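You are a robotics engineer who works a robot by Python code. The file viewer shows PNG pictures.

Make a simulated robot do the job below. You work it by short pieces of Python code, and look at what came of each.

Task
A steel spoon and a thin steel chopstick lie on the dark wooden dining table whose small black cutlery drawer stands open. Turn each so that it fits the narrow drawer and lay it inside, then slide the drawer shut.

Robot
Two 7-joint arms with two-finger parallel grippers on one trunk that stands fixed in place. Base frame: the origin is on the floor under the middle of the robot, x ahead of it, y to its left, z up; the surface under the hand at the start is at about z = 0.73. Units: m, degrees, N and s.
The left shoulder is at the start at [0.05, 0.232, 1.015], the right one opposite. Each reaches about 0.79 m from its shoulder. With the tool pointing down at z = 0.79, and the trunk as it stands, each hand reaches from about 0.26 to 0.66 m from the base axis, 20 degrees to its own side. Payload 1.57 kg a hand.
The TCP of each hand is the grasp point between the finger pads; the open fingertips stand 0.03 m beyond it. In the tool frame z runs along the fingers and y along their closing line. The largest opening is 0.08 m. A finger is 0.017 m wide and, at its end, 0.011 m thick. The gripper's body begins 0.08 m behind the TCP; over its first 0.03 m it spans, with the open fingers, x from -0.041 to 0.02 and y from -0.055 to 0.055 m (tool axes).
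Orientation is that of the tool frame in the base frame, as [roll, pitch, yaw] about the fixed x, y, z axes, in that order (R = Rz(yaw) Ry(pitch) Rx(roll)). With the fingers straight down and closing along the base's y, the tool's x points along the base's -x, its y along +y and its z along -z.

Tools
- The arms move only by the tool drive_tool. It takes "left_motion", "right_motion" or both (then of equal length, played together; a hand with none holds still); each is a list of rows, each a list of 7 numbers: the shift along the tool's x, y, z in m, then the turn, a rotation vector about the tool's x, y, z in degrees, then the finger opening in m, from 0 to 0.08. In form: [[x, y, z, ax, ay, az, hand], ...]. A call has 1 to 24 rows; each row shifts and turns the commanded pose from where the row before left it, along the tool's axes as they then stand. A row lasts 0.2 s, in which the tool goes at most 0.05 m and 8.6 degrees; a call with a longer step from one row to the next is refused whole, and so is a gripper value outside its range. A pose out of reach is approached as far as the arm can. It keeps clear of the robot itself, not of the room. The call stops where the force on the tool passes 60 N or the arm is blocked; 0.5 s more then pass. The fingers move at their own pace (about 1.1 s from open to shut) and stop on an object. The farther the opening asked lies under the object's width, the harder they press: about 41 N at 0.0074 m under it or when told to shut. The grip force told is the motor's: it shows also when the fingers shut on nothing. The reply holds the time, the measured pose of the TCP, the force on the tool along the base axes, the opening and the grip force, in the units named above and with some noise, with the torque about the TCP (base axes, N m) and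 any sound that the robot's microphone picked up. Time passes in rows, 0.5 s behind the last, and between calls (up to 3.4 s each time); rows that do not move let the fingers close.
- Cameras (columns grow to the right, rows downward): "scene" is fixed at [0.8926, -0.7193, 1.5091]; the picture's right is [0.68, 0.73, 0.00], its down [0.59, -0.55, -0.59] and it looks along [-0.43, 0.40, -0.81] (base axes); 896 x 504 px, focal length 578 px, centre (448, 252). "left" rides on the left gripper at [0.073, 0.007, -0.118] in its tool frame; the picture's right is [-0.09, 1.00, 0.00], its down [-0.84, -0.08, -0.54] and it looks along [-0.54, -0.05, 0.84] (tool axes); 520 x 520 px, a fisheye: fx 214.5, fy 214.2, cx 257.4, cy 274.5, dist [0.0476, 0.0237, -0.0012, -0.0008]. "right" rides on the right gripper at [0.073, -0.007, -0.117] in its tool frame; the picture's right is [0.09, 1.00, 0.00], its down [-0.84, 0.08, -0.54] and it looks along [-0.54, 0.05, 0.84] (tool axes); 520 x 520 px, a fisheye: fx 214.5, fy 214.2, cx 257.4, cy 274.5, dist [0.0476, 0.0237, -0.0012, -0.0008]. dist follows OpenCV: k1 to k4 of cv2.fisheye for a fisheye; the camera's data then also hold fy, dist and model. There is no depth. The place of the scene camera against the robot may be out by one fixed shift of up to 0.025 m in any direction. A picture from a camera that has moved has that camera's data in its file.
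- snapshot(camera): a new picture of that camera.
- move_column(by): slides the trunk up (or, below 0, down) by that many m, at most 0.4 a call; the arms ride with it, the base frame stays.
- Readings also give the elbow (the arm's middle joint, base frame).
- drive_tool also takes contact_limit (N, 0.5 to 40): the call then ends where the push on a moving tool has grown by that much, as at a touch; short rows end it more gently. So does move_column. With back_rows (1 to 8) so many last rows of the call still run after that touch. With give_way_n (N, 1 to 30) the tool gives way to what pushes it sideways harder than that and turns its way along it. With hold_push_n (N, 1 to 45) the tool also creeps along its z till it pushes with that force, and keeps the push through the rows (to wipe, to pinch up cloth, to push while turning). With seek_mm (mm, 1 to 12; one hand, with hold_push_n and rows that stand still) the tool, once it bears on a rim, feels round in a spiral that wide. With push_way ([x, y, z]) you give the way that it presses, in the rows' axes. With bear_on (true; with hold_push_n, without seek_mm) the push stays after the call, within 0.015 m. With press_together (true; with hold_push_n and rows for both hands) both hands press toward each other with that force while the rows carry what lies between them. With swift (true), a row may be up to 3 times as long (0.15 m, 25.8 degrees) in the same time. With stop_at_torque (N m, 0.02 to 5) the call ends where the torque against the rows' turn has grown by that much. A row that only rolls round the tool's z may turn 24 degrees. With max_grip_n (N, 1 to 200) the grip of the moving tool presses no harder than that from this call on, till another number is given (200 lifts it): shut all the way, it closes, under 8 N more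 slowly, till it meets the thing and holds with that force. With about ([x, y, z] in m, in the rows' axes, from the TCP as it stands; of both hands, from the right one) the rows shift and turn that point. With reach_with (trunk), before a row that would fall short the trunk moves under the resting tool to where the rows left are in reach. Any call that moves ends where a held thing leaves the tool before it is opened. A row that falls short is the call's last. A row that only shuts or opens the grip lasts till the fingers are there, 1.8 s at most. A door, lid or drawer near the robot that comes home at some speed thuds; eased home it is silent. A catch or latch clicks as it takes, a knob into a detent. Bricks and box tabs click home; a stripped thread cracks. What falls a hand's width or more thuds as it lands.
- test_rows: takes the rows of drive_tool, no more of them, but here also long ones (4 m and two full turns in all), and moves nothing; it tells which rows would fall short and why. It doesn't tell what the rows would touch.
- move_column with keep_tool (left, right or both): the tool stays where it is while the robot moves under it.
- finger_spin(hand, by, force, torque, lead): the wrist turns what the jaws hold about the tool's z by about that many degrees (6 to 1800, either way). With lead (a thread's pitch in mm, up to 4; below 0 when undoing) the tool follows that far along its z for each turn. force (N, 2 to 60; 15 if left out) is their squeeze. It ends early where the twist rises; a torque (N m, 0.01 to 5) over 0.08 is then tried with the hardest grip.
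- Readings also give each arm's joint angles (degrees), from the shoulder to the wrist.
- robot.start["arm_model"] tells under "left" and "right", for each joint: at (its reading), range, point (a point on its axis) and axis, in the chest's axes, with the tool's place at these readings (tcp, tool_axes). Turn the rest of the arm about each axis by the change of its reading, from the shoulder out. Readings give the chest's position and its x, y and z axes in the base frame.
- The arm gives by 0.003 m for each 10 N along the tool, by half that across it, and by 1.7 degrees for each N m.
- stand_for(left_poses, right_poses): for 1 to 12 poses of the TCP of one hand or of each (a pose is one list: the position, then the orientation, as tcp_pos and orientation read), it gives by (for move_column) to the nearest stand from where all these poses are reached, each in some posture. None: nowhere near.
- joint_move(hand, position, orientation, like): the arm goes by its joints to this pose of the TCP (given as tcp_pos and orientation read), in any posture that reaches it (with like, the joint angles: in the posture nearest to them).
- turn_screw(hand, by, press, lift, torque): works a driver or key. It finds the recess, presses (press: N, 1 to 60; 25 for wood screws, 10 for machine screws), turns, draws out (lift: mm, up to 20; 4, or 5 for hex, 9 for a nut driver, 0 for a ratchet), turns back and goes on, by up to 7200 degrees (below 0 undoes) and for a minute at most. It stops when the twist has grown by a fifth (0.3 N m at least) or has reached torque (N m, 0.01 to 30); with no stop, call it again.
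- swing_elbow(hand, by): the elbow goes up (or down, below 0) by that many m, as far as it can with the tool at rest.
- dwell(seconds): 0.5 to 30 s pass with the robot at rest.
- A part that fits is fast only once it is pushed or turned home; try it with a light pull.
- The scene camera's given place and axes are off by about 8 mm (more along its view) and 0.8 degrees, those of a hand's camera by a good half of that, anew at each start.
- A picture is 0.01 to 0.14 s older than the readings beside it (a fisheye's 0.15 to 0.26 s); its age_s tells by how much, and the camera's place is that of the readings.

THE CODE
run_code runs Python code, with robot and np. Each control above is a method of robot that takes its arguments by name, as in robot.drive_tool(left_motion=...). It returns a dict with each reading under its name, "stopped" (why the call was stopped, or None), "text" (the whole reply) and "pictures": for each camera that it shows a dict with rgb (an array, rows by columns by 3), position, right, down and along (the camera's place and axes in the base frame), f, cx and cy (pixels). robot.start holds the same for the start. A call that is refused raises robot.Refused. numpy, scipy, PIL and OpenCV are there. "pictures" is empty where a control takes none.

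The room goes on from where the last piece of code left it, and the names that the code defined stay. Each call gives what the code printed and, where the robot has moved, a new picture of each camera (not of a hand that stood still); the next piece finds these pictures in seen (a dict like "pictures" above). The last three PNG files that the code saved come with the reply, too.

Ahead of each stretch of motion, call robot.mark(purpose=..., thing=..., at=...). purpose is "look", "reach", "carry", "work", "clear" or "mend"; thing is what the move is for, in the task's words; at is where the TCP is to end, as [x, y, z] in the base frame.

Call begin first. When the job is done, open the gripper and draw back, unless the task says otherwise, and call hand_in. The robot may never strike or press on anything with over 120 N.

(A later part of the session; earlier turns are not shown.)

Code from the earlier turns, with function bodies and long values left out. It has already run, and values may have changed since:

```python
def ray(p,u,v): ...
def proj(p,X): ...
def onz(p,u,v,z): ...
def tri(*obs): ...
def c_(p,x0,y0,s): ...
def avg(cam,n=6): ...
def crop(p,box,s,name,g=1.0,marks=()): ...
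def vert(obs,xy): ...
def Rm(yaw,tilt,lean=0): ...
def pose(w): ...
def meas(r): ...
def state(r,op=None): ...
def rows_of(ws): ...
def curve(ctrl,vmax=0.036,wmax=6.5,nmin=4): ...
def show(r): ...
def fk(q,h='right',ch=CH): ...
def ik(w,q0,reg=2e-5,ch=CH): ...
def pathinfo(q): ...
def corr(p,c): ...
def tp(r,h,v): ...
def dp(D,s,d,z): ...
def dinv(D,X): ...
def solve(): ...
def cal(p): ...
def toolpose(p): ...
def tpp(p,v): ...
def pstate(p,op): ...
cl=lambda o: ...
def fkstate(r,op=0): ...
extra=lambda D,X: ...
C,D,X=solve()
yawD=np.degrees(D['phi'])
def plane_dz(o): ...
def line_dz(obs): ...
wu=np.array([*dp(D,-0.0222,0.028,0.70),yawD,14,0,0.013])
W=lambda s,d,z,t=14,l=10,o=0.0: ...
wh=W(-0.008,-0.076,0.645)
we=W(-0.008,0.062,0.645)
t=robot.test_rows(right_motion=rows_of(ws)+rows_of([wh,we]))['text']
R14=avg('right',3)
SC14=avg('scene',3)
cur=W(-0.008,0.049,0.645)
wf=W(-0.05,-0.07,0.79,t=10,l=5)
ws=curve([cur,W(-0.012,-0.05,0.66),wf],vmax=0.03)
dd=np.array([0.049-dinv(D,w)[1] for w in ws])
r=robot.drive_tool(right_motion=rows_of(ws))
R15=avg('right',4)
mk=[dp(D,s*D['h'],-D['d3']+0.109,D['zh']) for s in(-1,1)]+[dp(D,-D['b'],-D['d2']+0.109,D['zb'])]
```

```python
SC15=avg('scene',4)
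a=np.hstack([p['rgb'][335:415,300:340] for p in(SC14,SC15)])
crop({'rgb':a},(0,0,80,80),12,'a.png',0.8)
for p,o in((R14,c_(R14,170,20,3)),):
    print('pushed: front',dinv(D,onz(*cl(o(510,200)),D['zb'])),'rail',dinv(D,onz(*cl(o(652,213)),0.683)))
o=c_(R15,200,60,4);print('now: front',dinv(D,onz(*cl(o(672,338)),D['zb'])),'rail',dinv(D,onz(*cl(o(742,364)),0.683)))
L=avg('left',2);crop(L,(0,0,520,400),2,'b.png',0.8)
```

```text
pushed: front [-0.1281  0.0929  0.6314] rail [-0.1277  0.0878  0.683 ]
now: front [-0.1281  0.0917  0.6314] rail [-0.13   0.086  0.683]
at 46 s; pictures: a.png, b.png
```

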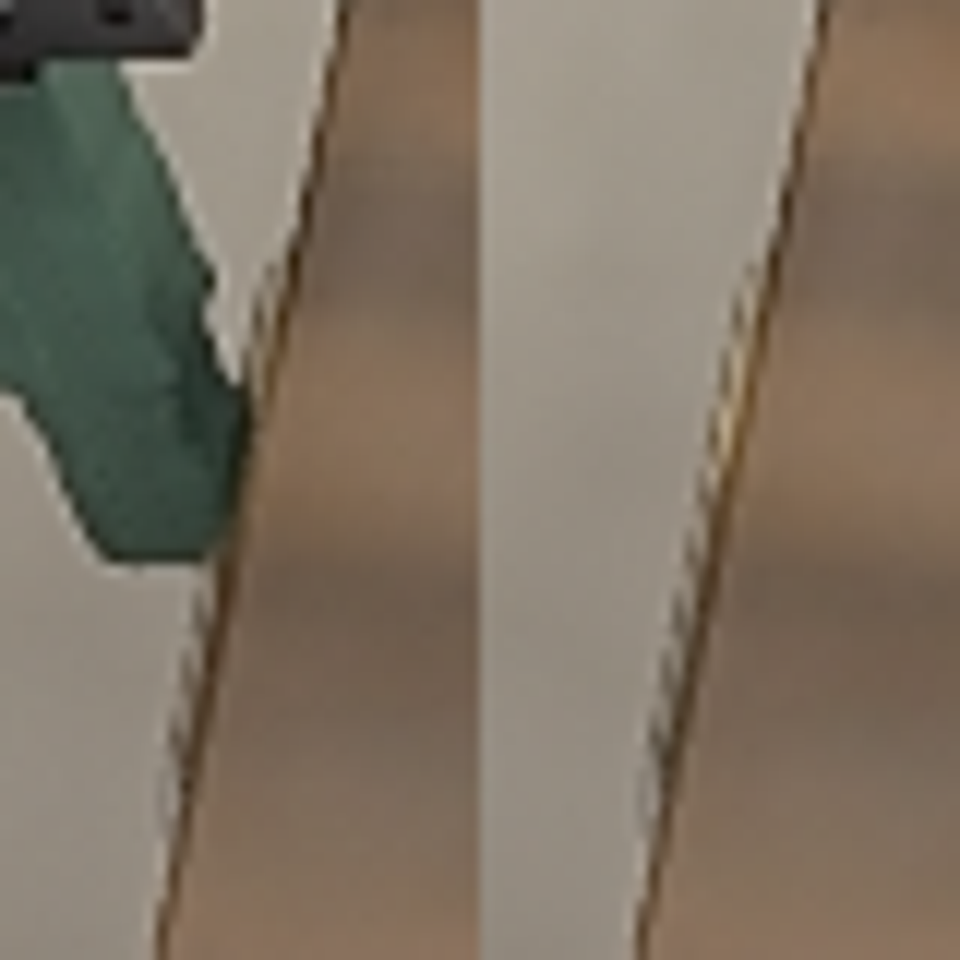

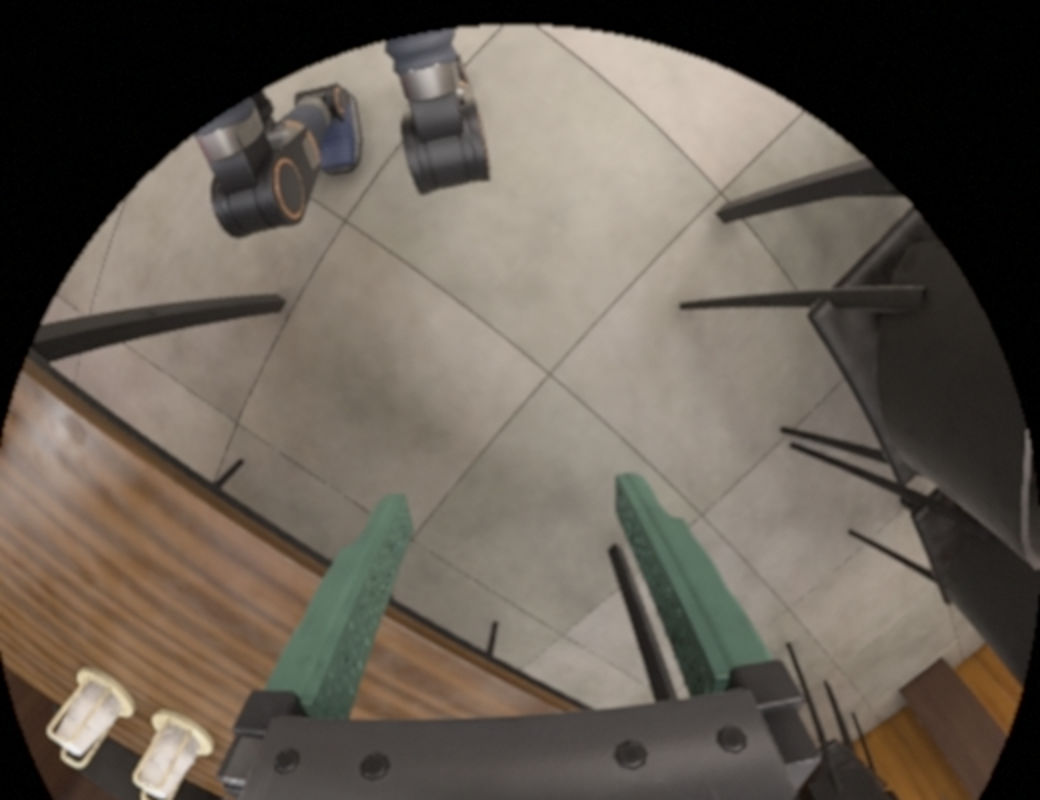

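Request:
hand_in()

```text
Handed in.
```

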